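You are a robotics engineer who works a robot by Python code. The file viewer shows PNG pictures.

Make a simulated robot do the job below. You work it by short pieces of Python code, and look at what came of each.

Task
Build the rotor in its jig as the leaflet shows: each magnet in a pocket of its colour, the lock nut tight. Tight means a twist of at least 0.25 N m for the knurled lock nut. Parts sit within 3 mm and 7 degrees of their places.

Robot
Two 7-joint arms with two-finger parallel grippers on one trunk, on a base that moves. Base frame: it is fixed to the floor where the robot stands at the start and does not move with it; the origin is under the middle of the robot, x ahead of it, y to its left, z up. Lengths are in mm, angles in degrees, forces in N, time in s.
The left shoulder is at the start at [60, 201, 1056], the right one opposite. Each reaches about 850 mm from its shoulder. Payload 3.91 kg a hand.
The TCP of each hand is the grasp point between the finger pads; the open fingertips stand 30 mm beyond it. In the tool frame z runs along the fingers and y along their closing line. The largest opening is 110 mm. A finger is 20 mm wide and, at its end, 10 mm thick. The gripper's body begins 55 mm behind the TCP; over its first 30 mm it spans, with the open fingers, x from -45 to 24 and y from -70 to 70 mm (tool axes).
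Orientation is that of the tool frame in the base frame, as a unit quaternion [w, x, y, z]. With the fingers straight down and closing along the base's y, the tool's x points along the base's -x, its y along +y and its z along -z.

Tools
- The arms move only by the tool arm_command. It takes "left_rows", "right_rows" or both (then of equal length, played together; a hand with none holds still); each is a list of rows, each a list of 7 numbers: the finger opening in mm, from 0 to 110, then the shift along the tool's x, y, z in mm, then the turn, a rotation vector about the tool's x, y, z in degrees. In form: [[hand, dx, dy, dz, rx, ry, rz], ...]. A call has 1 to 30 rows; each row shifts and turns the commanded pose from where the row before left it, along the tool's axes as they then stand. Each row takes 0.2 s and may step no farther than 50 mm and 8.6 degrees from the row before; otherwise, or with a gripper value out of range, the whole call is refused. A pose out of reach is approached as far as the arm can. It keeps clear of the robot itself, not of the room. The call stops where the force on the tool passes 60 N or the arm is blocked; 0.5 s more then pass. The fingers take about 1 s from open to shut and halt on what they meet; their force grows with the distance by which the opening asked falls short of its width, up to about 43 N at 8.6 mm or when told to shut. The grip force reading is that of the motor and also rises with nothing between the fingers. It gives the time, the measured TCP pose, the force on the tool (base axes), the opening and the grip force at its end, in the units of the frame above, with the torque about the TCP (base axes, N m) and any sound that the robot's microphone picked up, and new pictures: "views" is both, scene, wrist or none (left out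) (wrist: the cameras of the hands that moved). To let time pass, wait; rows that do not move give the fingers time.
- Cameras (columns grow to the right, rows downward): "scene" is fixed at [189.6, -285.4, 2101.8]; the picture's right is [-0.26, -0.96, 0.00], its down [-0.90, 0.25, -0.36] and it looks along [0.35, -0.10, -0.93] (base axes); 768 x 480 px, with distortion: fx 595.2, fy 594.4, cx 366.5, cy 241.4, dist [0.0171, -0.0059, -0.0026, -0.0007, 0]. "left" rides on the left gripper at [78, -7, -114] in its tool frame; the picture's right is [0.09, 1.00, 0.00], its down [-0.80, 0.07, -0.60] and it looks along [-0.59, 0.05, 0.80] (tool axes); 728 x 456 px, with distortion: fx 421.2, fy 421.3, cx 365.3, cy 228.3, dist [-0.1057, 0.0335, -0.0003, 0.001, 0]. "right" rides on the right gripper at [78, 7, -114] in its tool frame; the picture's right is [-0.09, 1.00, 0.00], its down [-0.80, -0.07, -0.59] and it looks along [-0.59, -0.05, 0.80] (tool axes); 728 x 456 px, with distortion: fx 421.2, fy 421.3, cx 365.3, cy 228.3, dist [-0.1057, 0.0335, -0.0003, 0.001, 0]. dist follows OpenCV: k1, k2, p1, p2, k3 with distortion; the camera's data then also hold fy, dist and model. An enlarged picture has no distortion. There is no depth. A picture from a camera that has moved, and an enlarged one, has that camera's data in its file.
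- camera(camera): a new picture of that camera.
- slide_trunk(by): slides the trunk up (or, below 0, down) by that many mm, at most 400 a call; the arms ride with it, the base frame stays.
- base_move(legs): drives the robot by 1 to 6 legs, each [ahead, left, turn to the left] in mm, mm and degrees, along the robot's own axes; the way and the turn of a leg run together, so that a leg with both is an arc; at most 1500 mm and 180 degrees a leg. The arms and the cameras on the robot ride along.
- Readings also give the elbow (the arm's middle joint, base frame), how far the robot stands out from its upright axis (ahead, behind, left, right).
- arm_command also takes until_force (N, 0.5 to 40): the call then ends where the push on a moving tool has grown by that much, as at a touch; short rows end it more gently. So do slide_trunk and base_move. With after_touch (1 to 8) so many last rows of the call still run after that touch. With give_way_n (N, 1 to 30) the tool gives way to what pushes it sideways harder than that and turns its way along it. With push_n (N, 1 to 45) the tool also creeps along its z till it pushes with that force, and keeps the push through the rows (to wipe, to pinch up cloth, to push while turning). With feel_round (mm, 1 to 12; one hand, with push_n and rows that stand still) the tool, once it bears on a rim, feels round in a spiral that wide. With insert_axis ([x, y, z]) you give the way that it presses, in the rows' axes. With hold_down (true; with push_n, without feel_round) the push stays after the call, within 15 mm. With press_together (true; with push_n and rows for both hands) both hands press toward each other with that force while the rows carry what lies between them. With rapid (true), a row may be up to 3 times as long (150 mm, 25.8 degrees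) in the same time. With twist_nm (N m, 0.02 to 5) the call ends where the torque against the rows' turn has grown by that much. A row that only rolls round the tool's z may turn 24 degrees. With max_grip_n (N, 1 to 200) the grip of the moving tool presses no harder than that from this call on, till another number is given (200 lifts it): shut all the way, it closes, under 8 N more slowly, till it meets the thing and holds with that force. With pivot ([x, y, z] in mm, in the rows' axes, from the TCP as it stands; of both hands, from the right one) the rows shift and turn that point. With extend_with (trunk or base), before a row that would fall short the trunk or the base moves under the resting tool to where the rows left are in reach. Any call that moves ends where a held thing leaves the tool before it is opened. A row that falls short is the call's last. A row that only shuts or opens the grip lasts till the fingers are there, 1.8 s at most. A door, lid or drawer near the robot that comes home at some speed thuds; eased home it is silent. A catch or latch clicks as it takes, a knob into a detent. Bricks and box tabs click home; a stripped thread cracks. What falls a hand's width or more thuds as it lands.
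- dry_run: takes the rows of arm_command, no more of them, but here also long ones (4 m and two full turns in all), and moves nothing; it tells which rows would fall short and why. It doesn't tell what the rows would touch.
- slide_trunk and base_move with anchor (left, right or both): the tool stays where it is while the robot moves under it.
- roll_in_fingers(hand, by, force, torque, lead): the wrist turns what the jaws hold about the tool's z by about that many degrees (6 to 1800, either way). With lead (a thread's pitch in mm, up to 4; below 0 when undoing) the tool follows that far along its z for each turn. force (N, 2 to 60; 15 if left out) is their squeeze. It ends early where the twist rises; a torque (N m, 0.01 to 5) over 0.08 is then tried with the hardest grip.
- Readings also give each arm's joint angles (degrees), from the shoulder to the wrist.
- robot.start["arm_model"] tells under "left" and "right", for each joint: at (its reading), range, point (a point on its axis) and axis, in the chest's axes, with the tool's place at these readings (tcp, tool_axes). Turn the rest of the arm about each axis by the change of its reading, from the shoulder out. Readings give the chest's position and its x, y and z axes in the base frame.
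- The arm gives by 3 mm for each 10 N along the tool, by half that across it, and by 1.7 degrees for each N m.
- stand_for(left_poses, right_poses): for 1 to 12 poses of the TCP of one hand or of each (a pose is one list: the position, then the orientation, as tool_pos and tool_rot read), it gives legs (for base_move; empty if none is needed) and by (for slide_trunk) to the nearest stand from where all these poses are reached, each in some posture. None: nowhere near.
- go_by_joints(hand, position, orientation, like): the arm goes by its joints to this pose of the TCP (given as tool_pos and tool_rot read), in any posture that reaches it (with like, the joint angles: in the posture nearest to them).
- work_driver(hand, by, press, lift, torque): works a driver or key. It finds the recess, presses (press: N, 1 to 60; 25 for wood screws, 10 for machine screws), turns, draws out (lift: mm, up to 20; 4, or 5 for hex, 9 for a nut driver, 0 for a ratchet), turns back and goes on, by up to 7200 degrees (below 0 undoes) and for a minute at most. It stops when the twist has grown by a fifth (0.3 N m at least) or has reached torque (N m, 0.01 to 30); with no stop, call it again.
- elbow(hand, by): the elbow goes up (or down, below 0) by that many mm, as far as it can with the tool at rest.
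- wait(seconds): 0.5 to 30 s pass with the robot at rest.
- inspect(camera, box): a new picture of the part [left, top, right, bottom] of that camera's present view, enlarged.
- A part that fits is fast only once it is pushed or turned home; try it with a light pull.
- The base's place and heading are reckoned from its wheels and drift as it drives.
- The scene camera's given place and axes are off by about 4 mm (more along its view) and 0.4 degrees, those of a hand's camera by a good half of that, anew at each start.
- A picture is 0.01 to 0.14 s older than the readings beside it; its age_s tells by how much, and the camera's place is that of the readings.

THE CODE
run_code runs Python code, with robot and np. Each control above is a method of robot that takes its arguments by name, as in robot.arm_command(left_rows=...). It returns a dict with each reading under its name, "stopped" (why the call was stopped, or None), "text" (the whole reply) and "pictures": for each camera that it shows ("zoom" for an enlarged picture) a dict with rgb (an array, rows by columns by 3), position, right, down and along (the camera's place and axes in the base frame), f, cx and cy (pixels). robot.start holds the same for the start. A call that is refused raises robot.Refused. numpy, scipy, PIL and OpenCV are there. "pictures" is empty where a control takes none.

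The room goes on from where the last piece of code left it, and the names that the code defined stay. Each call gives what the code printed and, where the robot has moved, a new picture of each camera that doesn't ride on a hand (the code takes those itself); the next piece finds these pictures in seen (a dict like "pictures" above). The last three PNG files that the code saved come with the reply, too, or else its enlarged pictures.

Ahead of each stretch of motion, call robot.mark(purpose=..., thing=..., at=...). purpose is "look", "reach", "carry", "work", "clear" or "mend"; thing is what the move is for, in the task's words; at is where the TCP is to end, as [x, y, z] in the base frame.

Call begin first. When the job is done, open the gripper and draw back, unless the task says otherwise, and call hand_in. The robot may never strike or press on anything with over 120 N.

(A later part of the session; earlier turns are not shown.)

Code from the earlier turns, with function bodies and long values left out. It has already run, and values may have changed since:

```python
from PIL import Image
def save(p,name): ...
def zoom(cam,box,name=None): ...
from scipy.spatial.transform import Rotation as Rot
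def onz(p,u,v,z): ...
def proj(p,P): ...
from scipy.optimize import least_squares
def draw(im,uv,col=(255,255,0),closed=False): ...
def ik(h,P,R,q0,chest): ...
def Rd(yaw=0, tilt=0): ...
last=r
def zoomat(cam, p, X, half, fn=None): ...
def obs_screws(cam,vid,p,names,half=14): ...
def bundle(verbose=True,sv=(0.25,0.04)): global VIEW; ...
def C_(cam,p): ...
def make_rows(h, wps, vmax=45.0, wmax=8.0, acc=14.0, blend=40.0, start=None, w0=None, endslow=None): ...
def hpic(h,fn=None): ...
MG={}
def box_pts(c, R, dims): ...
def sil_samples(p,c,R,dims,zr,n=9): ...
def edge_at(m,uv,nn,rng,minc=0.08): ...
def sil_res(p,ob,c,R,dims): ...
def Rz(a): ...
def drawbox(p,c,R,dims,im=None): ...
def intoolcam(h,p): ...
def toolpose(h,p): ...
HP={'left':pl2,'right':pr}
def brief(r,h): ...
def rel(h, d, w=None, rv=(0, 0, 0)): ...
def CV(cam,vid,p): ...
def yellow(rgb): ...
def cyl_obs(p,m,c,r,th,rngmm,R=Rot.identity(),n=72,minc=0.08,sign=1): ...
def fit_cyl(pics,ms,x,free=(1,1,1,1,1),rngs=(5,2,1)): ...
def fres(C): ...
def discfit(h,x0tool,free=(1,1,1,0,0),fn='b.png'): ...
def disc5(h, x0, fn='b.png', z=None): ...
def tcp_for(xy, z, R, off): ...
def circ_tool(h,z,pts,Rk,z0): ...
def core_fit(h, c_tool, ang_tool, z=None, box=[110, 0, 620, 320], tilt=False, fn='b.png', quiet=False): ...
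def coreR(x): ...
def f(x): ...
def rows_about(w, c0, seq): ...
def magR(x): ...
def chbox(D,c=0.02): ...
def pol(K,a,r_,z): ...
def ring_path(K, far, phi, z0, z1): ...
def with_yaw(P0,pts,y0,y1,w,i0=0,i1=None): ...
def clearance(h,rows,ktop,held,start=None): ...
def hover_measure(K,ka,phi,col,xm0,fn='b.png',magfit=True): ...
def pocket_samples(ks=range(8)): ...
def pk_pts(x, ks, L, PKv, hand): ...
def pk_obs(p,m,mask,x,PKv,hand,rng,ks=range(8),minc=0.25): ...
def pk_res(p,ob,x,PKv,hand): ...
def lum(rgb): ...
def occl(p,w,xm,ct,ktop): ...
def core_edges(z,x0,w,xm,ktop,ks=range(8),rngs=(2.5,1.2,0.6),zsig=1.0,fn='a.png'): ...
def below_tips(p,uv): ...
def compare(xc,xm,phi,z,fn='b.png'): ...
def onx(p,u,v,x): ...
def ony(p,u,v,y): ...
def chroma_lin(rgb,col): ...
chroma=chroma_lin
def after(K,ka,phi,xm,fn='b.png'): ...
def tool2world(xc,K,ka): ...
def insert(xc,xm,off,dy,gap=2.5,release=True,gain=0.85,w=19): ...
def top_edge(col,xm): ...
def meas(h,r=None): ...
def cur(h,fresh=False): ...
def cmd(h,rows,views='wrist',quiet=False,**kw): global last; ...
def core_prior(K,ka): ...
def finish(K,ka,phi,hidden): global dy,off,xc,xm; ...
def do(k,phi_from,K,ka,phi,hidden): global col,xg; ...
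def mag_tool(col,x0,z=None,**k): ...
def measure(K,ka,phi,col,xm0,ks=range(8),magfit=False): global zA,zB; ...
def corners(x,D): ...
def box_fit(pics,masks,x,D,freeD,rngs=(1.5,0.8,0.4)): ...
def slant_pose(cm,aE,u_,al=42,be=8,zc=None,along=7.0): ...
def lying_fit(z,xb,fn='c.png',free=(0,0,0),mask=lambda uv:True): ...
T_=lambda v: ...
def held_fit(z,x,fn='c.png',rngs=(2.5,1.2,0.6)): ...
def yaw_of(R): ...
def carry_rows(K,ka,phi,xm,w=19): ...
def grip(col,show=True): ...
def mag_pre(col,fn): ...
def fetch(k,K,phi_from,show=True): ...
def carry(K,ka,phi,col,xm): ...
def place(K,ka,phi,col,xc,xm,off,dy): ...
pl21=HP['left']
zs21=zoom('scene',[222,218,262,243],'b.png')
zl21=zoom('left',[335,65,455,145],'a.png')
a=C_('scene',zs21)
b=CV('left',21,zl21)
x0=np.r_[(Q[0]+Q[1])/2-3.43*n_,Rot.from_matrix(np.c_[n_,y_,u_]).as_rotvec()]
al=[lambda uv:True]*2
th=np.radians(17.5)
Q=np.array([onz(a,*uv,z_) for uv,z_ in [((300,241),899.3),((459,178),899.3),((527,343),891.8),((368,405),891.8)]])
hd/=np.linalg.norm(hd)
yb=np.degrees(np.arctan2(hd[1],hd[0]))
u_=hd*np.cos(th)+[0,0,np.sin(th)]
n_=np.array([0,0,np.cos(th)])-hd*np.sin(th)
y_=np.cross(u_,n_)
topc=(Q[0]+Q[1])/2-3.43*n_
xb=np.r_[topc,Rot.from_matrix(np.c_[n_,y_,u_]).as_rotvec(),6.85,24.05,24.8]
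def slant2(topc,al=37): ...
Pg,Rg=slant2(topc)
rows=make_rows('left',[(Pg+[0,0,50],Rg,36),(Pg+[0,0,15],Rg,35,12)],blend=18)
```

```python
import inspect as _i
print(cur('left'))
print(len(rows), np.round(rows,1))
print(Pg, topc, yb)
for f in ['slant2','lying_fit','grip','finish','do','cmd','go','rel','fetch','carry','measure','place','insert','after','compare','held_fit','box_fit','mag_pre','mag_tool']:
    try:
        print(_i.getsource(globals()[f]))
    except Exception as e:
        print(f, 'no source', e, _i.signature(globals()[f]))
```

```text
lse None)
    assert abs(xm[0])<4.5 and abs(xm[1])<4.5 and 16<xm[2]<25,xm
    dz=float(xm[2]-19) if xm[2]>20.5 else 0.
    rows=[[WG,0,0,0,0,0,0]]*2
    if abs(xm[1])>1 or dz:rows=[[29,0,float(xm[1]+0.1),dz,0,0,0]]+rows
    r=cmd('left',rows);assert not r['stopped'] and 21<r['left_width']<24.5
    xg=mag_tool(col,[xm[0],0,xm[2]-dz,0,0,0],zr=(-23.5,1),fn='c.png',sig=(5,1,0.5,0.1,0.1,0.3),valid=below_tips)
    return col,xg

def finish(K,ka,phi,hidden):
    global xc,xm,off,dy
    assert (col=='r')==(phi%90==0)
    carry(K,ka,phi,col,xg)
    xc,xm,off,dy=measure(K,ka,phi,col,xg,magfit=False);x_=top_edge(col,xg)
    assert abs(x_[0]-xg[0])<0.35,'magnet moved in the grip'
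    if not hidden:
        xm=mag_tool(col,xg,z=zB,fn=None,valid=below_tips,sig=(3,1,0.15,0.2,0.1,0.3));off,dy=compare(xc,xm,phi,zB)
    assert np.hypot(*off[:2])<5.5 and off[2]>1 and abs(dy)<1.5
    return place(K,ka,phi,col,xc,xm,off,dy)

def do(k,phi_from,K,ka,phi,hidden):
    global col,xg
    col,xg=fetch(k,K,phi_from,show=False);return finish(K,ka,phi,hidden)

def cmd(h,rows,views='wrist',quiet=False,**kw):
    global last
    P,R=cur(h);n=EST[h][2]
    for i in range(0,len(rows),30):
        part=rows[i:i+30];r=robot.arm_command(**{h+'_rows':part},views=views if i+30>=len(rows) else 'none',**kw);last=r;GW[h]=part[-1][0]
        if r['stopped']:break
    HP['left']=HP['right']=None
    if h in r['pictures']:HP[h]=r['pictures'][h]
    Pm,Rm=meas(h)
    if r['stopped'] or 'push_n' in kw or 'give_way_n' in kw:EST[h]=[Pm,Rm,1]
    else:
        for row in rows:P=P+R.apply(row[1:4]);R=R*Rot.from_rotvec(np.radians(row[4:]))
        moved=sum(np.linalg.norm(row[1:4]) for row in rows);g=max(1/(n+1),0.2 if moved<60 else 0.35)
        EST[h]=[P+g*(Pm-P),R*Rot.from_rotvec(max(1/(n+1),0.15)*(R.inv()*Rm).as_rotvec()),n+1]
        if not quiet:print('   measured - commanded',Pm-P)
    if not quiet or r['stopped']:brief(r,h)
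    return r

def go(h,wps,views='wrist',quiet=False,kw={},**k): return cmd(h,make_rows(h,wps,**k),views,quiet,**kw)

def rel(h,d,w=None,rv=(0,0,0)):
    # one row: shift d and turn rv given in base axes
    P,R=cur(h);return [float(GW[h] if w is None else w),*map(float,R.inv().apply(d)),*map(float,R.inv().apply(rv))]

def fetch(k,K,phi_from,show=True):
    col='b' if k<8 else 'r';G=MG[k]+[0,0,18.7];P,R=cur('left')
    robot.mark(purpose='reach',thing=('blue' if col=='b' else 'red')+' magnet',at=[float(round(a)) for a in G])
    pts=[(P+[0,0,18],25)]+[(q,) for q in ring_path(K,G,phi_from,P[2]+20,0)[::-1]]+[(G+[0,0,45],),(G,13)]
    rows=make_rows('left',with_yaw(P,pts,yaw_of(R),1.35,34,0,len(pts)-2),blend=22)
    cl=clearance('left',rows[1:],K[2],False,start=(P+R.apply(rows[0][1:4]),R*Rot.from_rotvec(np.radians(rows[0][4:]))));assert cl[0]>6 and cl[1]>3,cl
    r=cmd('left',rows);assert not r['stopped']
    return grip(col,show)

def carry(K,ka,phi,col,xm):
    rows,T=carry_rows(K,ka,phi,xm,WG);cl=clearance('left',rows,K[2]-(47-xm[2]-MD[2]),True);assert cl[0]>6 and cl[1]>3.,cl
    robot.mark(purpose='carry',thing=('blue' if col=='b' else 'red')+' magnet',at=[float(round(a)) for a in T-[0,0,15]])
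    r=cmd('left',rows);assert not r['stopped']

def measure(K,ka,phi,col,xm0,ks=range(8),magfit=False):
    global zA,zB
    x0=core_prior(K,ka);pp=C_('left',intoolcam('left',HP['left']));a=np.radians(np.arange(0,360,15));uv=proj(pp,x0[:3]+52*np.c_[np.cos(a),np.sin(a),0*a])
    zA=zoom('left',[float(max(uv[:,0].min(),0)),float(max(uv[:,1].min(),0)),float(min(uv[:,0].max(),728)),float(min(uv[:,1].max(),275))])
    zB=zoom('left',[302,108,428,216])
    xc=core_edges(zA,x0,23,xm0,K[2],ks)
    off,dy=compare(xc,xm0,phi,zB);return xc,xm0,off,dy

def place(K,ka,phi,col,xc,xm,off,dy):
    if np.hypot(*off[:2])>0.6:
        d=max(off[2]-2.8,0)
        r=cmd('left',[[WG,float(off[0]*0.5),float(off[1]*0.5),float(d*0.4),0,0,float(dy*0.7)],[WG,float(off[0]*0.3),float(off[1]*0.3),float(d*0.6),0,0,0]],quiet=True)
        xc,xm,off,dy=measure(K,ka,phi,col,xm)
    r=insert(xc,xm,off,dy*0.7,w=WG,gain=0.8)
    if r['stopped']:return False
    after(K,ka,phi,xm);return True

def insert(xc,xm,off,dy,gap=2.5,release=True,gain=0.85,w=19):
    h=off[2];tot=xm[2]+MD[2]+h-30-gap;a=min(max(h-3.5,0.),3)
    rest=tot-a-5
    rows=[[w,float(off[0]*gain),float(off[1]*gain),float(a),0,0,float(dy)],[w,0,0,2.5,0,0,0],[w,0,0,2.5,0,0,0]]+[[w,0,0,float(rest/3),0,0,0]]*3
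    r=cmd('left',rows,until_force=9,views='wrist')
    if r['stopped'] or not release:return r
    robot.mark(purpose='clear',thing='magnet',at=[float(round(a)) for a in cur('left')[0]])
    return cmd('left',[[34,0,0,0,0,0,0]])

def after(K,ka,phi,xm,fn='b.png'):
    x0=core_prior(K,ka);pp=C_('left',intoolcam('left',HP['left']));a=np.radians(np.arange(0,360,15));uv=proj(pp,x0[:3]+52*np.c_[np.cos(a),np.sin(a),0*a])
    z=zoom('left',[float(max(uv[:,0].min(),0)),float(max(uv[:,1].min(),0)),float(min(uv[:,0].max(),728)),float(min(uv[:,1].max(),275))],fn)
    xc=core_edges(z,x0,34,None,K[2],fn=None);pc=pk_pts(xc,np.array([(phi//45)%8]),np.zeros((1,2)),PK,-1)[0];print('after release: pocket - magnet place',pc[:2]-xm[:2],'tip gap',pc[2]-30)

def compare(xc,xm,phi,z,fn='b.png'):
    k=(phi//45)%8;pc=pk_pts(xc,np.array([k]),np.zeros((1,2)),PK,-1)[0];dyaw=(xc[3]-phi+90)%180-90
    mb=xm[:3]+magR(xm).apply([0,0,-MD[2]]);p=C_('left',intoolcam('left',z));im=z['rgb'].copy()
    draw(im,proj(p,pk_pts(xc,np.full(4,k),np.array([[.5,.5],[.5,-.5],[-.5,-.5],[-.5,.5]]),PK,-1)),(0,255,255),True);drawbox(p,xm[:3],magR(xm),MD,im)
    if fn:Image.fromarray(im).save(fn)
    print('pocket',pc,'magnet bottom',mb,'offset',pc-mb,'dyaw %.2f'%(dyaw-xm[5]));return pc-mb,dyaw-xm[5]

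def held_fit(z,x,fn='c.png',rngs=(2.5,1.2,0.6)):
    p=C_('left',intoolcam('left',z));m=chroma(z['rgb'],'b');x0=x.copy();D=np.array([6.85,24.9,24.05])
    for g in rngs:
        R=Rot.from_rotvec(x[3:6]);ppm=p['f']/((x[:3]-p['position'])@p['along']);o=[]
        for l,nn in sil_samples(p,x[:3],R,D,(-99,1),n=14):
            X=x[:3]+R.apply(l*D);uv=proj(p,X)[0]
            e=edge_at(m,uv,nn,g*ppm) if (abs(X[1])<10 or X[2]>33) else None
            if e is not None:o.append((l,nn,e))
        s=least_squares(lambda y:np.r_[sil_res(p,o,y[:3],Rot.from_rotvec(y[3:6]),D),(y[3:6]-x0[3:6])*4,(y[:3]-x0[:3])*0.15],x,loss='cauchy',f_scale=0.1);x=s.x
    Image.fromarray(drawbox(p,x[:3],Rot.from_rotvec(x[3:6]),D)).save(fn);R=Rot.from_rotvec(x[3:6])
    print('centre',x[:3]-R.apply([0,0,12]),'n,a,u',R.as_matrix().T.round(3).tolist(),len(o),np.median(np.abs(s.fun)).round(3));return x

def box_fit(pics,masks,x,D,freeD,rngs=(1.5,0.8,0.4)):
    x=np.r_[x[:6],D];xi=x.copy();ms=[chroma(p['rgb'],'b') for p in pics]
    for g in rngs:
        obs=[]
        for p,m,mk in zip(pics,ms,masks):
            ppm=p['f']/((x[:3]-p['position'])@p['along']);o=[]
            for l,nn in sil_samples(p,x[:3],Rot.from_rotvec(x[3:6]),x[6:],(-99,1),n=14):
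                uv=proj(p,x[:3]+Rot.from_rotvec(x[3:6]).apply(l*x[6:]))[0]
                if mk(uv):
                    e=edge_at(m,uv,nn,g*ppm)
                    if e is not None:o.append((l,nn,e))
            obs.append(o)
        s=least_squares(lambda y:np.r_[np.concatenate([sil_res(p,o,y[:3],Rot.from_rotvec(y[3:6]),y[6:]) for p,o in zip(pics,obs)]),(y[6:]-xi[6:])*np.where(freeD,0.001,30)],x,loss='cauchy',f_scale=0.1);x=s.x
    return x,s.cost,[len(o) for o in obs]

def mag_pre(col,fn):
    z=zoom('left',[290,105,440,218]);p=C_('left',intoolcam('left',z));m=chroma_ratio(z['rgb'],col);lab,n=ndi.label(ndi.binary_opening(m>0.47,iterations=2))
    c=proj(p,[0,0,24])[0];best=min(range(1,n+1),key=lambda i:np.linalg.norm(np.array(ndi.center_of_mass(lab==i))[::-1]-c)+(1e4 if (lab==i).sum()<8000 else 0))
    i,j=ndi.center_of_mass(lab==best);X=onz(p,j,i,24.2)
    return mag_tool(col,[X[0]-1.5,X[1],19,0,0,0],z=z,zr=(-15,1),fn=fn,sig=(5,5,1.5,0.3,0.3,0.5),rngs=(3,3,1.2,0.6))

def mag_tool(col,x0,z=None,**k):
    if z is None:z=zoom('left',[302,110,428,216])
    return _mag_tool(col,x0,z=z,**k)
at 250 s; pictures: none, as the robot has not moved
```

```python
print(cur('left')[0], yaw_of(cur('left')[1]))
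print(len(rows), np.round(rows,1).tolist())
print(Pg, topc, yb, xb)
```

```text
[ 726.78 -177.51 1029.82] 22.981181755212898
11 [[16.0, -1.2, 0.6, 2.7, -0.2, 1.7, 0.7], [18.1, -2.8, 1.3, 5.8, -0.5, 3.7, 1.4], [21.3, -4.8, 2.1, 8.6, -0.7, 5.7, 2.2], [25.2, -6.7, 2.6, 9.8, -0.9, 6.8, 2.6], [29.2, -7.7, 2.8, 9.0, -0.9, 6.8, 2.6], [32.7, -7.7, 2.7, 7.2, -0.8, 6.1, 2.3], [35.0, -5.9, 1.9, 4.8, -0.5, 4.2, 1.6], [35.9, -5.2, 0.7, 5.9, -0.2, 1.7, 0.7], [35.6, -5.7, 0.2, 7.1, 0.0, 0.0, 0.0], [35.3, -6.6, 0.0, 8.8, 0.0, 0.0, 0.0], [35.0, -5.6, 0.0, 7.4, 0.0, 0.0, 0.0]]
[ 745.88 -155.26  921.58] [ 742.32 -155.79  896.03] 8.408285115141707 [ 742.32 -155.79  896.03   -1.79   -0.13   -2.44    6.85   24.05   24.8 ]
at 250 s; pictures: none, as the robot has not moved
```

```python
p=hpic('left');save(p,'a.png') if True else None
z=zoomat('left',p,topc,70,'b.png')
```

```text
at 250 s; pictures: a.png, b.png
```

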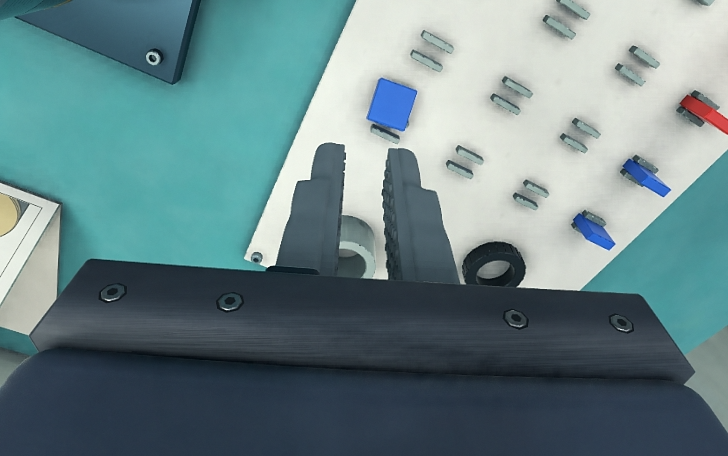

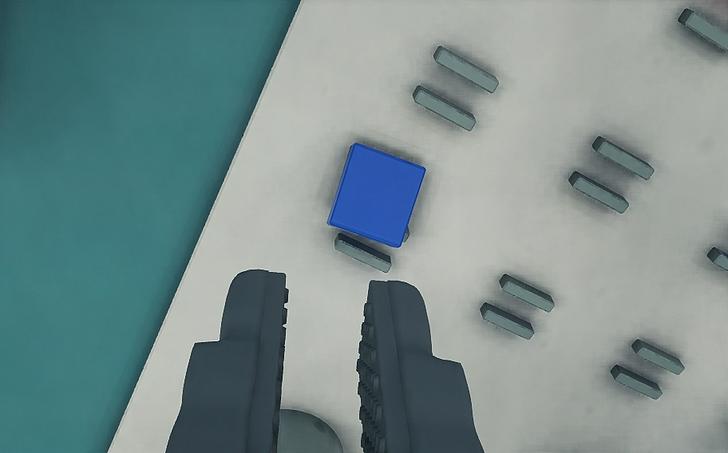

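```python
robot.mark(purpose='mend',thing='blue magnet',at=[746,-155,922])
r=cmd('left',rows)
z=zoom('left',[290,100,440,230])
xb2=lying_fit(z,xb)
save(HP['left'],'a.png')
P,R=cur('left');print('in tool',R.inv().apply(xb2[:3]-P), (R.inv()*Rot.from_rotvec(xb2[3:6])).as_matrix().T.round(3))
```

```text
measured - commanded [ 0.35  0.13 -0.82]
t=253.1 left P=[ 746.27 -155.26  935.12] (read [-0.07  0.26  1.28]) yaw=8.20 z=[-34.04  -4.78] F=[-0.6, -0.1, 0.3] T=[-0.02, 0.04, -0.03] w=35.8 g=0.0 stop=None
[ 739.96 -156.4   896.05   -1.82   -0.08   -2.47    6.85   24.05   24.8 ] 84 0.018
in tool [-19.15  -0.37  35.8 ] [[ 0.81  0.02 -0.58]
 [ 0.04 -1.    0.03]
 [-0.58 -0.05 -0.81]]
at 253 s; pictures: scene, c.png, a.png
```

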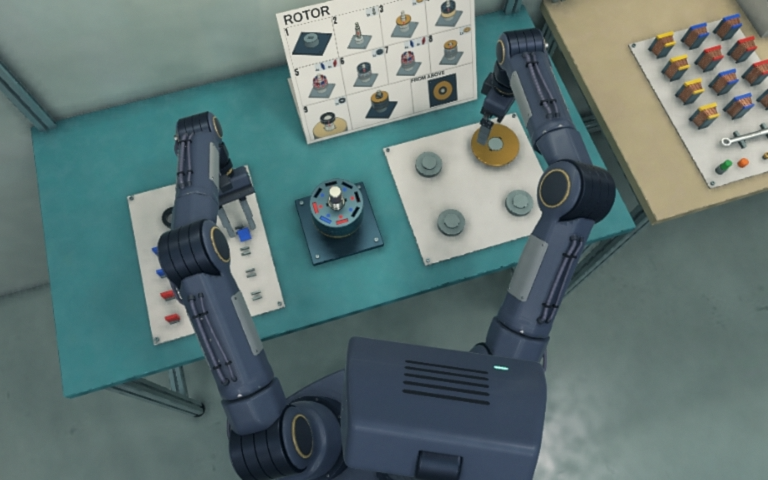

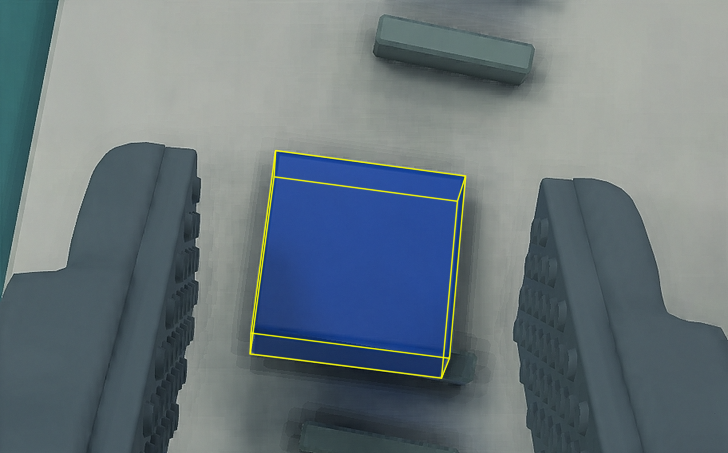

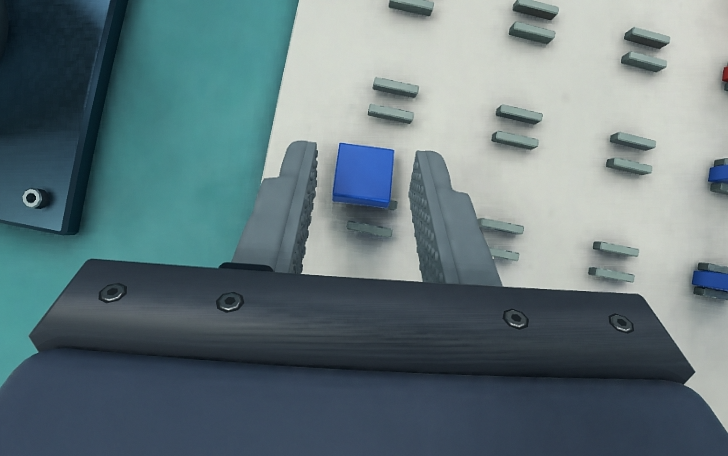

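```python
Rm_=Rot.from_rotvec(xb2[3:6]);print(Rm_.as_matrix().T.round(3))
wv=Rm_.apply([0,1,0]);wv=wv*np.sign(wv[1]);hy=np.degrees(np.arctan2(-wv[0],wv[1]));print('heading',hy, 'roll',np.degrees(np.arcsin(wv[2])))
print(u_,n_)
P,R=cur('left')
Pg2,Rg2=slant2(xb2[:3]);print(Pg2,Pg2-P)
```

```text
[[-0.3  -0.03  0.95]
 [ 0.09 -1.    0.  ]
 [ 0.95  0.09  0.3 ]]
heading 5.129440175839116 roll -0.03577869615433314
[0.94 0.14 0.3 ] [-0.3  -0.04  0.95]
[ 743.52 -155.87  921.59] [ -2.54  -0.67 -14.57]
at 253 s; pictures: none, as the robot has not moved
```

```python
yb=5.8;u_=Rz(-2.6).apply(u_);n_=Rz(-2.6).apply(n_)
Pg2,Rg2=slant2(xb2[:3])
rows=make_rows('left',[(Pg2+[0,0,7],Rg2,35,8),(Pg2,Rg2,35,3)],blend=3)
print(np.round(rows,2).tolist())
r=cmd('left',rows,until_force=2.5)
z=zoom('left',[290,100,440,230],'b.png')
xb3=lying_fit(z,xb2)
P,R=cur('left');print('in tool',R.inv().apply(xb3[:3]-P), (R.inv()*Rot.from_rotvec(xb3[3:6])).as_matrix().T.round(3))
```

```text
[[35.0, -1.05, -0.2, 3.25, -0.61, 0.02, 0.87], [35.0, -1.31, -0.24, 3.77, -0.7, 0.03, 0.99], [35.0, -1.26, -0.06, 2.09, -0.13, 0.0, 0.18], [35.0, -1.51, -0.0, 2.03, 0.0, 0.0, 0.0], [35.0, -1.55, -0.0, 2.06, 0.0, 0.0, 0.0]]
   measured - commanded [ 0.34 -0.34 -1.16]
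t=254.6 left P=[ 743.86 -156.35  920.26] (read [ 0.04 -0.05  0.34]) yaw=5.88 z=[-34.39  -3.29] F=[-0.4, -0.5, -0.4] T=[-0.01, 0.0, -0.02] w=35.8 g=0.0 stop=None
[ 739.74 -156.19  895.89   -1.82   -0.08   -2.47    6.85   24.05   24.8 ] 84 0.018
in tool [-12.14   0.32  22.55] [[ 0.81  0.01 -0.58]
 [ 0.01 -1.    0.01]
 [-0.58 -0.01 -0.81]]
at 255 s; pictures: scene, b.png, c.png
```

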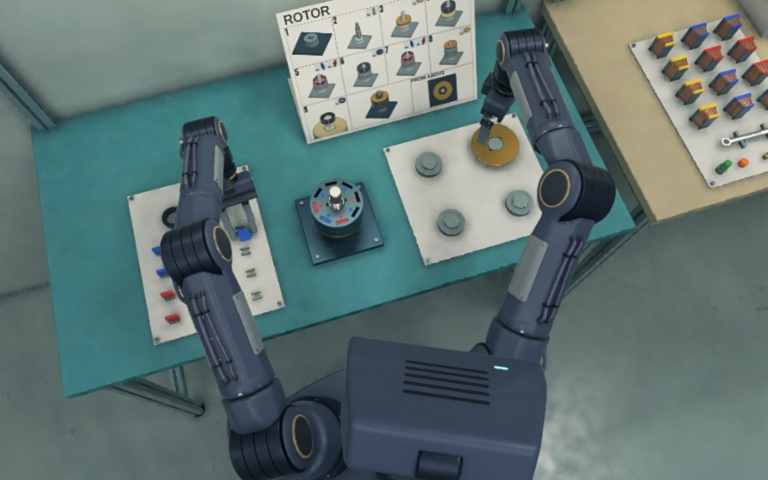

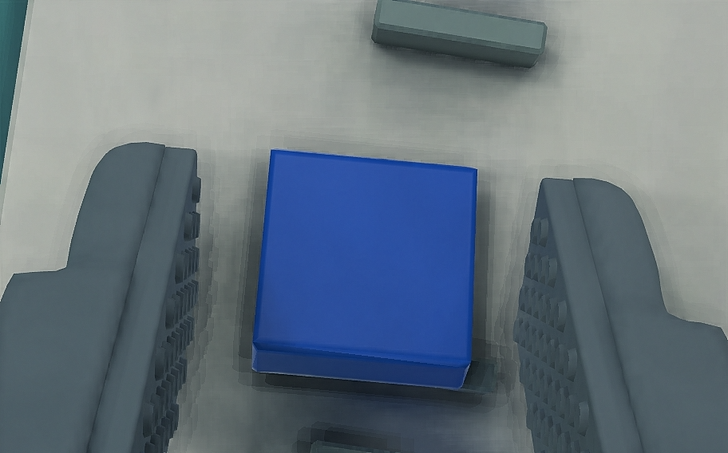

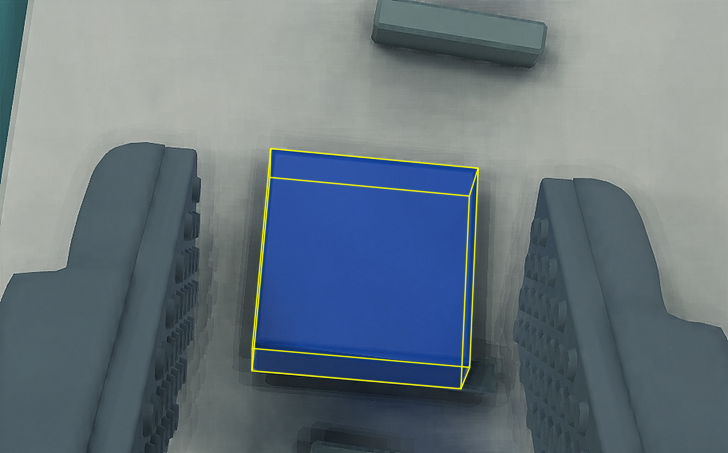

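```python
r=cmd('left',[[27,0,0.3,0,0,0,0],[20,0,0,0,0,0,0],[20,0,0,0,0,0,0]])
z=zoom('left',[290,100,440,230],'b.png')
P,R=cur('left')
def held_fit2(z,x,fn='c.png',rngs=(2.5,1.2,0.6),D=np.array([6.85,24.05,24.8])):
    p=C_('left',intoolcam('left',z));m=chroma(z['rgb'],'b');x0=x.copy()
    for g in rngs:
        R=Rot.from_rotvec(x[3:6]);ppm=p['f']/((x[:3]-p['position'])@p['along']);o=[]
        for l,nn in sil_samples(p,x[:3],R,D,(-99,1),n=14):
            X=x[:3]+R.apply(l*D);uv=proj(p,X)[0]
            e=edge_at(m,uv,nn,g*ppm) if (abs(X[1])<10 or X[2]>33) else None
            if e is not None:o.append((l,nn,e))
        s=least_squares(lambda y:np.r_[sil_res(p,o,y[:3],Rot.from_rotvec(y[3:6]),D),(y[3:6]-x0[3:6])*4,(y[:3]-x0[:3])*0.15],x,loss='cauchy',f_scale=0.1);x=s.x
    Image.fromarray(drawbox(p,x[:3],Rot.from_rotvec(x[3:6]),D)).save(fn);R=Rot.from_rotvec(x[3:6])
    print('top',x[:3],'n,a,u',R.as_matrix().T.round(3).tolist(),len(o),np.median(np.abs(s.fun)).round(3));return x
xh=np.r_[-12.14,0,22.55,(R.inv()*Rot.from_rotvec(xb3[3:6])).as_rotvec()]
xh=held_fit2(z,xh)
```

```text
measured - commanded [0.39 0.53 0.2 ]
t=255.7 left P=[ 744.53 -155.74  920.42] (read [-1.03  0.84  1.98]) yaw=5.43 z=[-34.14  -3.03] F=[-0.3, 0.6, 1.5] T=[-0.02, 0.09, 0.0] w=23.0 g=15.3 stop=None
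top [-11.92  -0.2   22.61] n,a,u [[0.807, 0.007, -0.59], [0.008, -1.0, -0.0], [-0.59, -0.005, -0.807]] 38 0.018
at 256 s; pictures: scene, b.png, c.png
```

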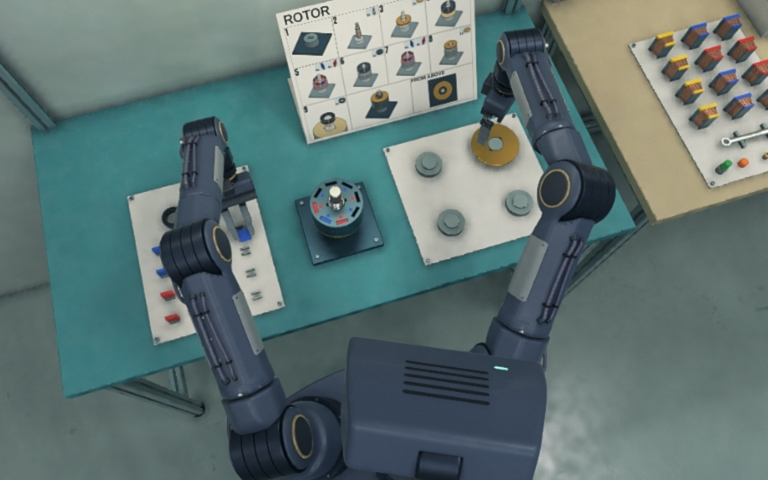

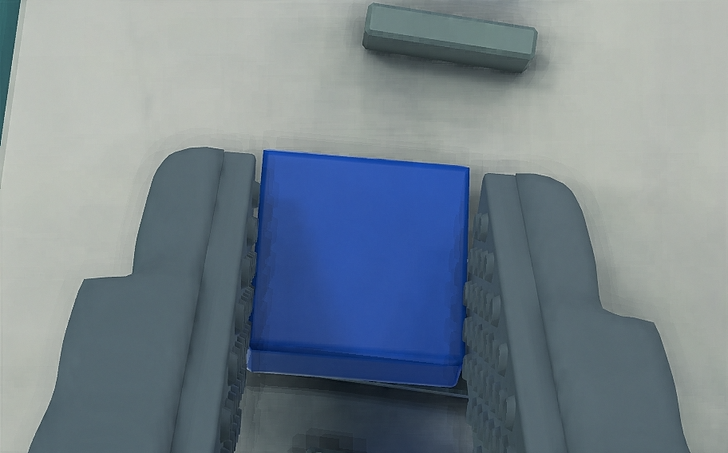

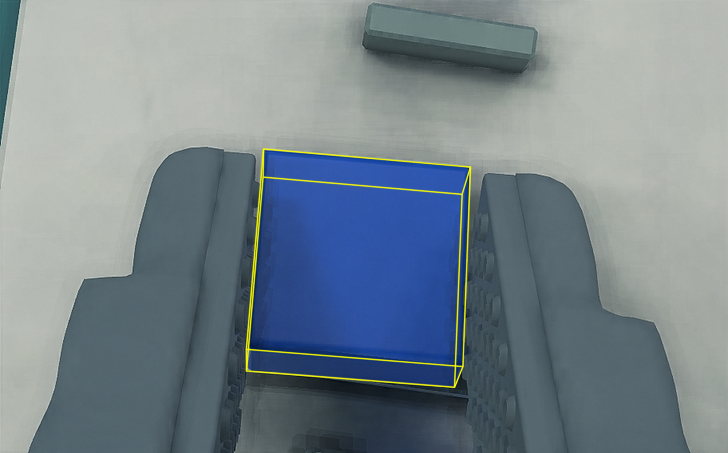

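```python
p=HP['left'];pc=C_('left',p);save(p,'a.png')
z=zoom('left',[290,60,460,260],'b.png');pz=C_('left',z)
im=z['rgb'].copy()
for x in range(690,761,10):
    draw(im,proj(pz,np.array([[x,y,890.5] for y in (-185,-130)])),(255,0,0))
for y in range(-180,-129,10):
    draw(im,proj(pz,np.array([[x,y,890.5] for x in (680,760)])),(0,255,0))
Image.fromarray(im).save('c.png')
print(MG[:4])
```

```text
Traceback (most recent call last):
  File "code140", line 10, in <module>
    print(MG[:4])
          ~~^^^^
KeyError: slice(None, 4, None)
at 256 s; pictures: a.png, b.png, c.png
```

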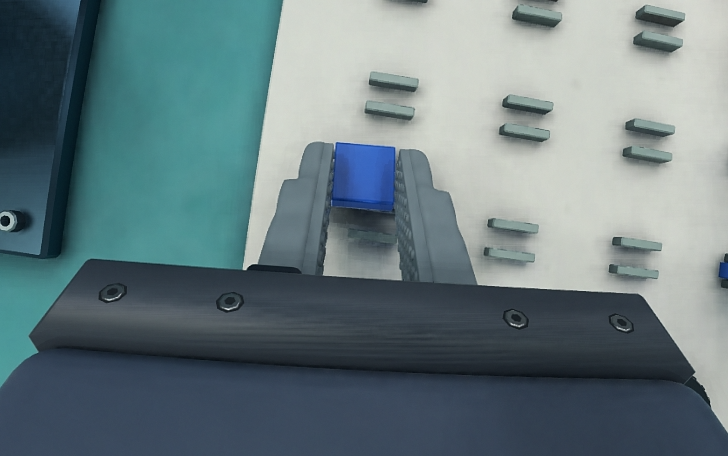

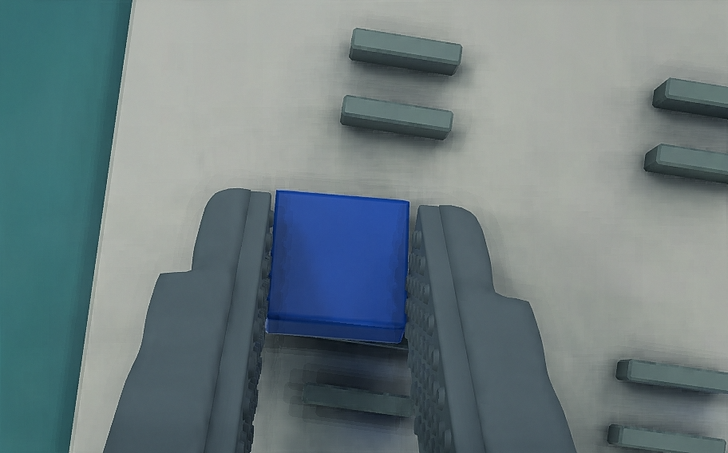

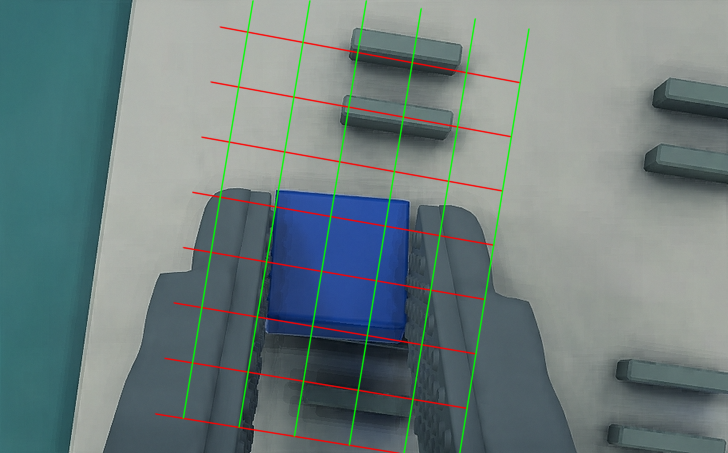

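```python
P,R=cur('left');Rh=Rot.from_rotvec(xh[3:6]);uh=Rh.apply([0,0,1]);bot=xh[:3]-24.8*uh
yw=yaw_of(R);al0=37;al1=-np.degrees(np.arctan2(-uh[0],-uh[2]));print(yw,al1,P+R.apply(bot))
B0=P+R.apply(bot);B1=np.array([720,-157.5,885.3+5])
wps=[]
for t,al,zb in [(0,37,B0[2]+5),(0.15,28,B0[2]+9),(0.4,12,B0[2]+10),(0.65,-6,B0[2]+9),(0.9,-24,B0[2]+6),(1,al1,B1[2])]:
    Rt=Rd(5.5)*Rot.from_euler('y',al,degrees=True);B=B0+(B1-B0)*t;B[2]=zb
    wps.append((B-Rt.apply(bot),Rt,20))
rows=make_rows('left',wps,vmax=22,wmax=6.5,acc=6,blend=8)
Pq,Rq=P,R
for row in rows:
    Pq=Pq+Rq.apply(row[1:4]);Rq=Rq*Rot.from_rotvec(np.radians(row[4:]))
    lowm=(Pq+Rq.apply(box_pts(xh[:3],Rh,np.array([6.85,24.05,24.8]))))[:,2].min();lowf=min((Pq+Rq.apply([sx,0,30]))[2] for sx in (-10,10))
    print(np.round(row[1:],1),Pq.round(1),round(lowm,1),round(lowf,1))
print(robot.dry_run(left_rows=rows)['text'][:300])
```

```text
5.7048944234305194 -36.17025754581229 [ 716.06 -158.49  888.82]
[ 2.7 -0.  -3.5 -0.   0.   0.2] [ 743.7 -155.7  925.7] 889.9 895.7
[ 3.2  0.  -1.7 -0.  -3.   0. ] [ 742.1 -155.9  928.9] 891.8 898.4
[ 4.4  0.  -2.   0.  -4.7 -0. ] [ 739.6 -156.1  933. ] 894.0 902.0
[ 4.6  0.1 -0.8  0.  -6.1  0. ] [ 735.9 -156.4  936. ] 894.8 904.4
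[ 4.5  0.1 -0.6 -0.  -6.3 -0. ] [ 732.1 -156.7  938.2] 895.4 906.6
[ 4.3  0.1 -0.5  0.  -6.3  0. ] [ 728.1 -157.   940. ] 896.0 908.6
[ 4.2  0.1  0.6 -0.  -6.3 -0. ] [ 723.9 -157.3  940.2] 895.7 909.5
[ 4.3  0.1  0.1  0.  -6.3 -0. ] [ 719.6 -157.7  940.4] 895.8 910.1
[ 4.3  0.1  0.4  0.  -6.3  0. ] [ 715.3 -158.1  939.8] 895.6 908.7
[ 4.5  0.1  1.3 -0.  -6.3  0. ] [ 711.1 -158.4  937.8] 894.6 906.3
[ 4.6  0.1  0.8  0.  -6.3 -0. ] [ 706.9 -158.8  935.9] 894.1 904.3
[ 4.8  0.   1.4  0.  -6.1 -0. ] [ 703.  -159.1  932.8] 893.0 901.5
[ 4.2  0.   1.6  0.  -4.7  0. ] [ 700.  -159.4  929.5] 891.5 898.7
[ 2.8  0.   0.8 -0.  -3.1 -0. ] [ 698.  -159.5  927.3] 890.6 897.0
[ 1.3  0.   0.3  0.  -1.4  0. ] [ 697.1 -159.6  926.3] 890.2 896.2
every row is in reach
at 256 s; pictures: scene
```

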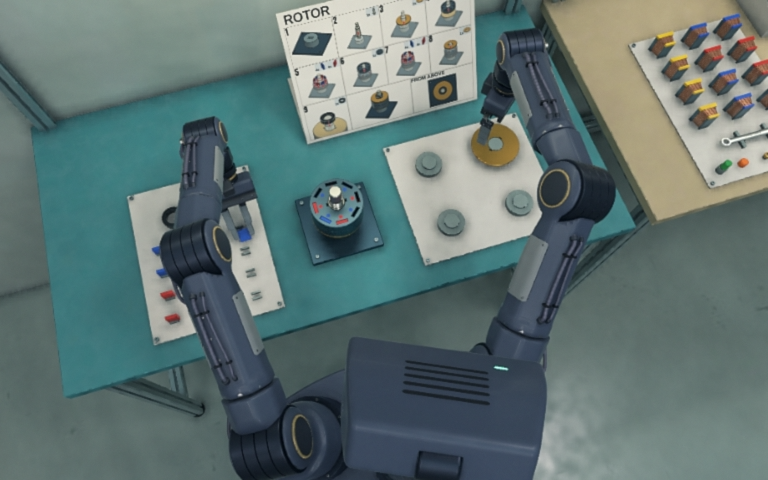

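```python
robot.mark(purpose='mend',thing='blue magnet',at=[697,-160,921])
r=cmd('left',rows)
z=zoom('left',[290,100,440,230],'b.png');save(HP['left'],'a.png')
xh2=held_fit2(z,xh)
P,R=cur('left');Rh=Rot.from_rotvec(xh2[3:6]);print('u in base',(R*Rh).apply([0,0,1]),'bottom',P+R.apply(xh2[:3]-24.8*Rh.apply([0,0,1])))
```

```text
measured - commanded [-0.01 -0.46  0.4 ]
t=259.6 left P=[ 696.93 -159.86  927.73] (read [ 0.37 -0.44 -2.03]) yaw=5.67 z=[33.74  3.25] F=[-0.2, -0.4, 0.3] T=[0.03, 0.02, -0.02] w=23.0 g=14.2 stop=None
top [-12.    -0.11  22.77] n,a,u [[0.805, 0.01, -0.593], [0.009, -1.0, -0.005], [-0.593, -0.001, -0.805]] 38 0.012
u in base [ 0. -0.  1.] bottom [ 720.09 -157.67  890.37]
at 260 s; pictures: scene, b.png, a.png, c.png
```

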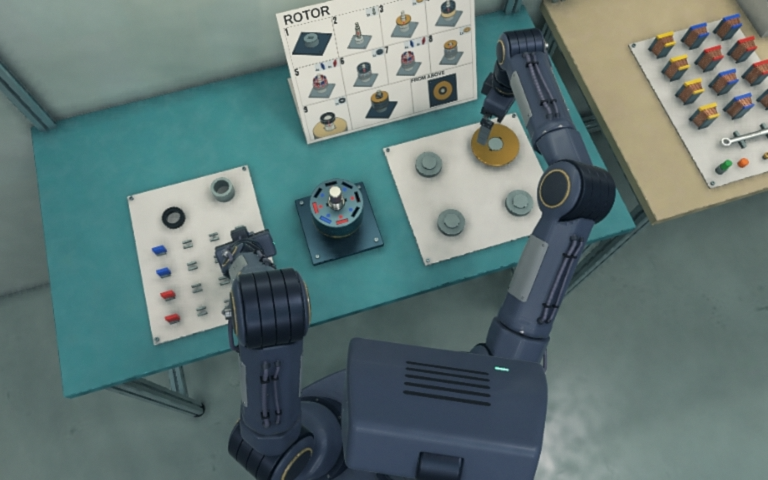

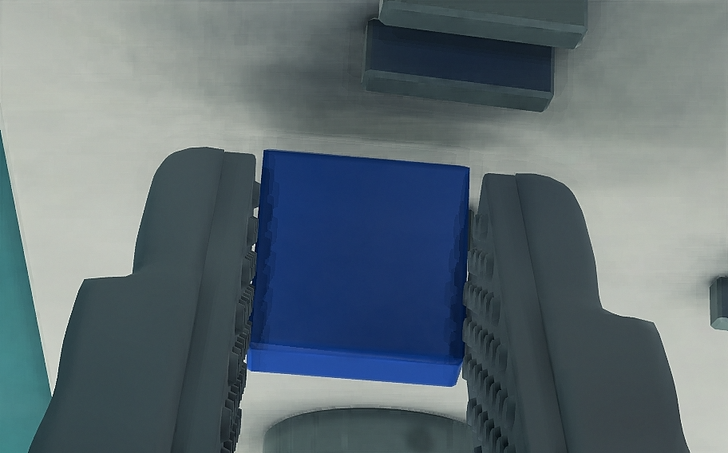

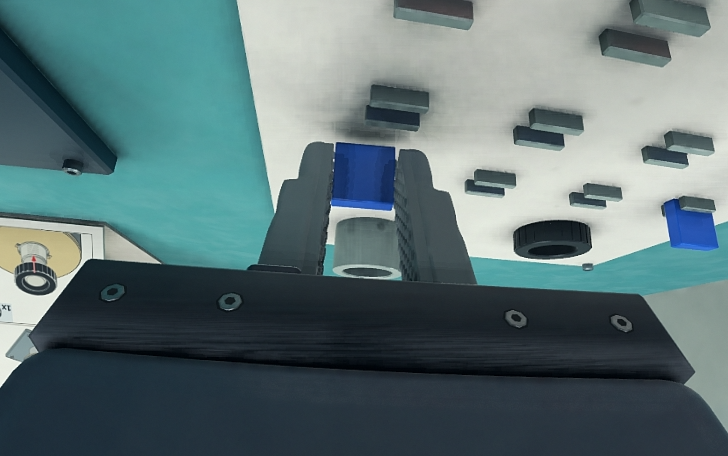

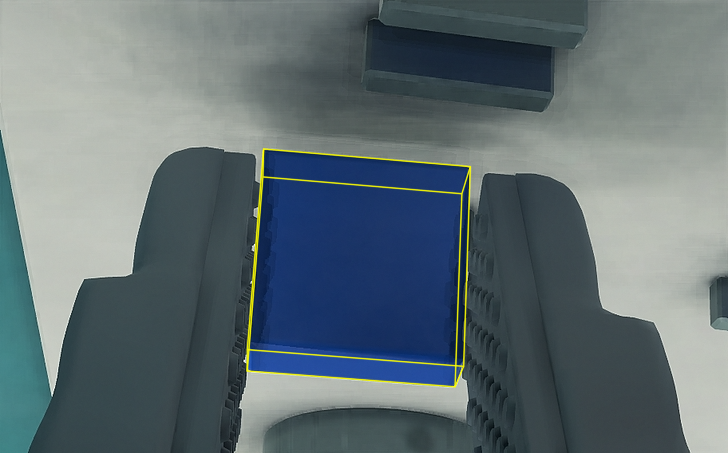

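```python
zn3=zoom('left',[495,195,610,275],'a.png')
r=cmd('left',[rel('left',[0,0,-2.2]),rel('left',[0,0,-1.2])]+[rel('left',[0,0,-0.7])]*6,until_force=2.5)
z=zoom('left',[290,100,440,230],'b.png')
xh3=held_fit2(z,xh2)
P,R=cur('left');Rh=Rot.from_rotvec(xh3[3:6]);print('u in base',(R*Rh).apply([0,0,1]),'bottom',P+R.apply(xh3[:3]-24.8*Rh.apply([0,0,1])))
```

```text
t=261.3 left P=[ 698.27 -159.85  922.45] (read [-2.77 -0.05 -0.45]) yaw=5.64 z=[33.67  3.3 ] F=[-0.1, 0.9, 1.0] T=[0.0, -0.02, 0.02] w=23.0 g=15.0 stop=stopped in row 6 (left hand): the force on the tool changed by as much as was asked; the commanded pose now lies on the row's line, as far along as the tool got
   > stopped in row 6 (left hand): the force on the tool changed by as much as was asked; the commanded pose now lies on the row's line, as far along as the tool got
top [-12.1  -0.1  22.9] n,a,u [[0.804, 0.013, -0.594], [0.01, -1.0, -0.008], [-0.594, 0.0, -0.804]] 38 0.014
u in base [0. 0. 1.] bottom [ 719.98 -157.76  886.1 ]
at 261 s; pictures: scene, a.png, b.png, c.png
```

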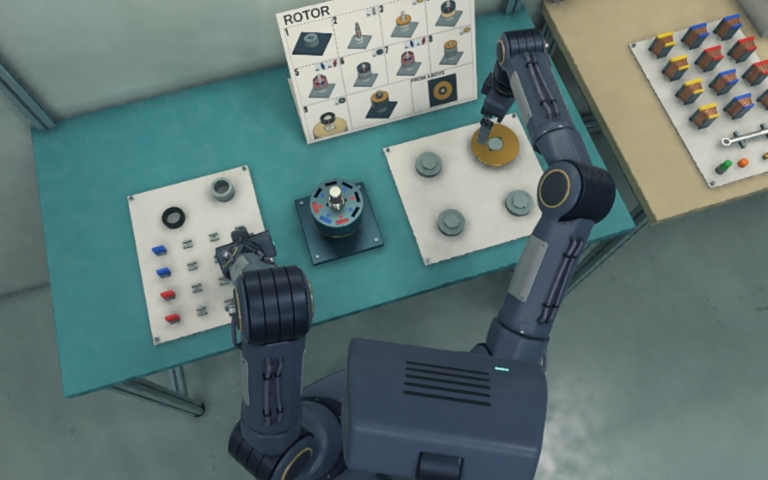

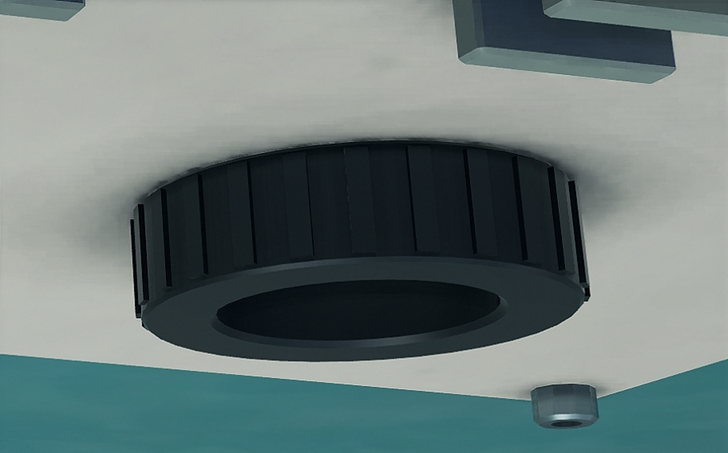

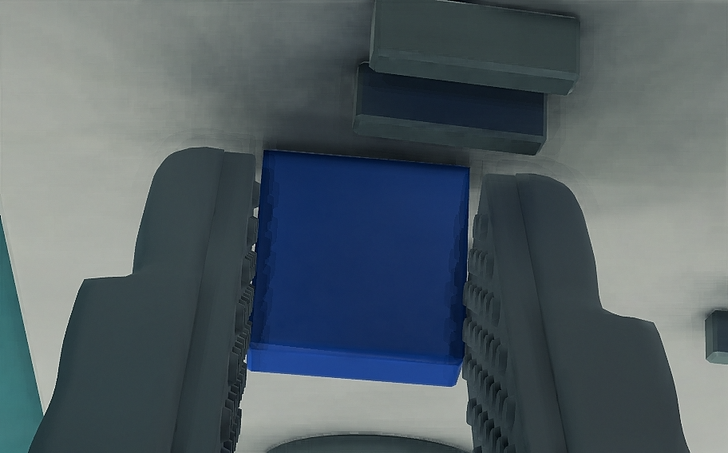

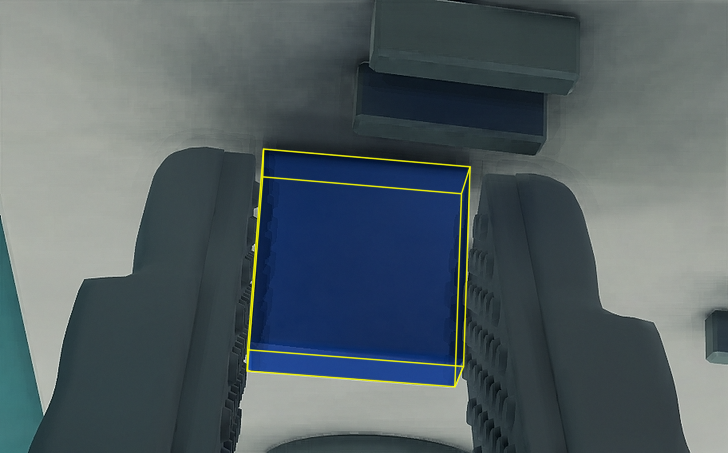

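```python
P,R=cur('left');top=P+R.apply(xh3[:3]);top[2]=910.3;print(top)
r=cmd('left',[[34,0,0,0,0,0,0]])
z=zoom('left',[290,100,440,230],'b.png')
G=top+[0,0,18.8]
Rm1=Rd(5.6)*Rot.from_euler('y',-20,degrees=True)
rows=make_rows('left',[((P+G)/2+[-1,0,2.5],Rm1,34),(G,Rd(5.6),34)],vmax=22,wmax=7,acc=7,blend=10)
print(np.round(rows,1).tolist())
```

```text
[ 720.08 -157.71  910.3 ]
   measured - commanded [-1.16  1.56 -0.5 ]
t=262.1 left P=[ 697.15 -158.23  922.36] (read [-2.85 -0.17 -1.26]) yaw=5.20 z=[33.73  3.06] F=[0.0, 0.3, -0.5] T=[0.0, 0.03, -0.01] w=34.2 g=0.1 stop=None
[[34.0, -1.4, -0.1, 0.2, -0.0, 1.8, -0.0], [34.0, -3.0, -0.2, 0.3, -0.0, 3.8, -0.0], [34.0, -4.6, -0.3, 0.1, -0.0, 5.8, -0.0], [34.0, -4.9, -0.2, 0.2, -0.0, 6.7, -0.0], [34.0, -4.1, -0.1, 1.0, 0.0, 6.7, 0.0], [34.0, -3.7, -0.0, 0.5, 0.0, 5.8, -0.0], [34.0, -2.4, -0.0, 0.1, 0.0, 3.8, 0.0], [34.0, -1.1, -0.0, -0.0, 0.0, 1.8, -0.0]]
at 262 s; pictures: scene, b.png
```

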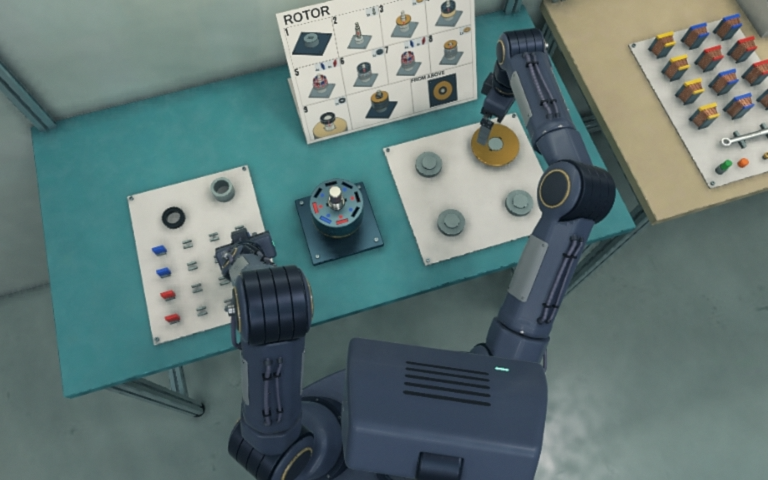

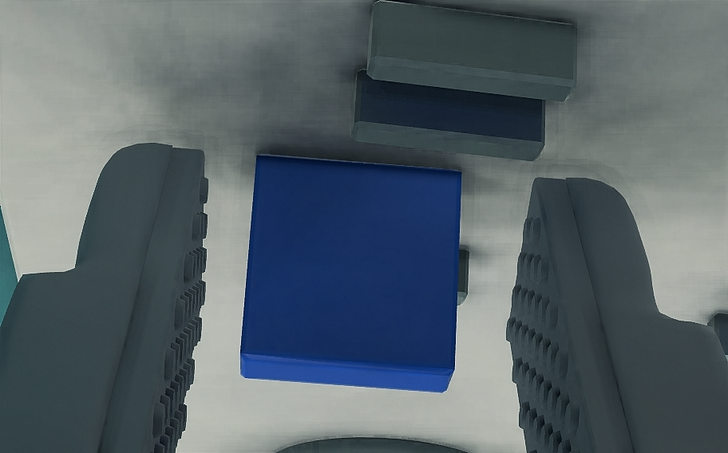

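```python
robot.mark(purpose='mend',thing='blue magnet',at=[720,-158,929])
r=cmd('left',rows)
xm=mag_pre('b','c.png');print(xm)
```

```text
measured - commanded [ 0.31 -0.51 -1.15]
t=264.3 left P=[ 721.48 -157.83  927.19] (read [-2.18 -0.77  1.51]) yaw=5.59 z=[-0.15 -0.05] F=[-0.3, 0.5, 0.3] T=[-0.02, -0.01, -0.03] w=34.2 g=0.1 stop=None
magnet in tool [ 0.38  0.27 19.04 -0.09  0.02  0.94] n 36 res 0.014
[ 0.38  0.27 19.04 -0.09  0.02  0.94]
at 264 s; pictures: scene, c.png
```

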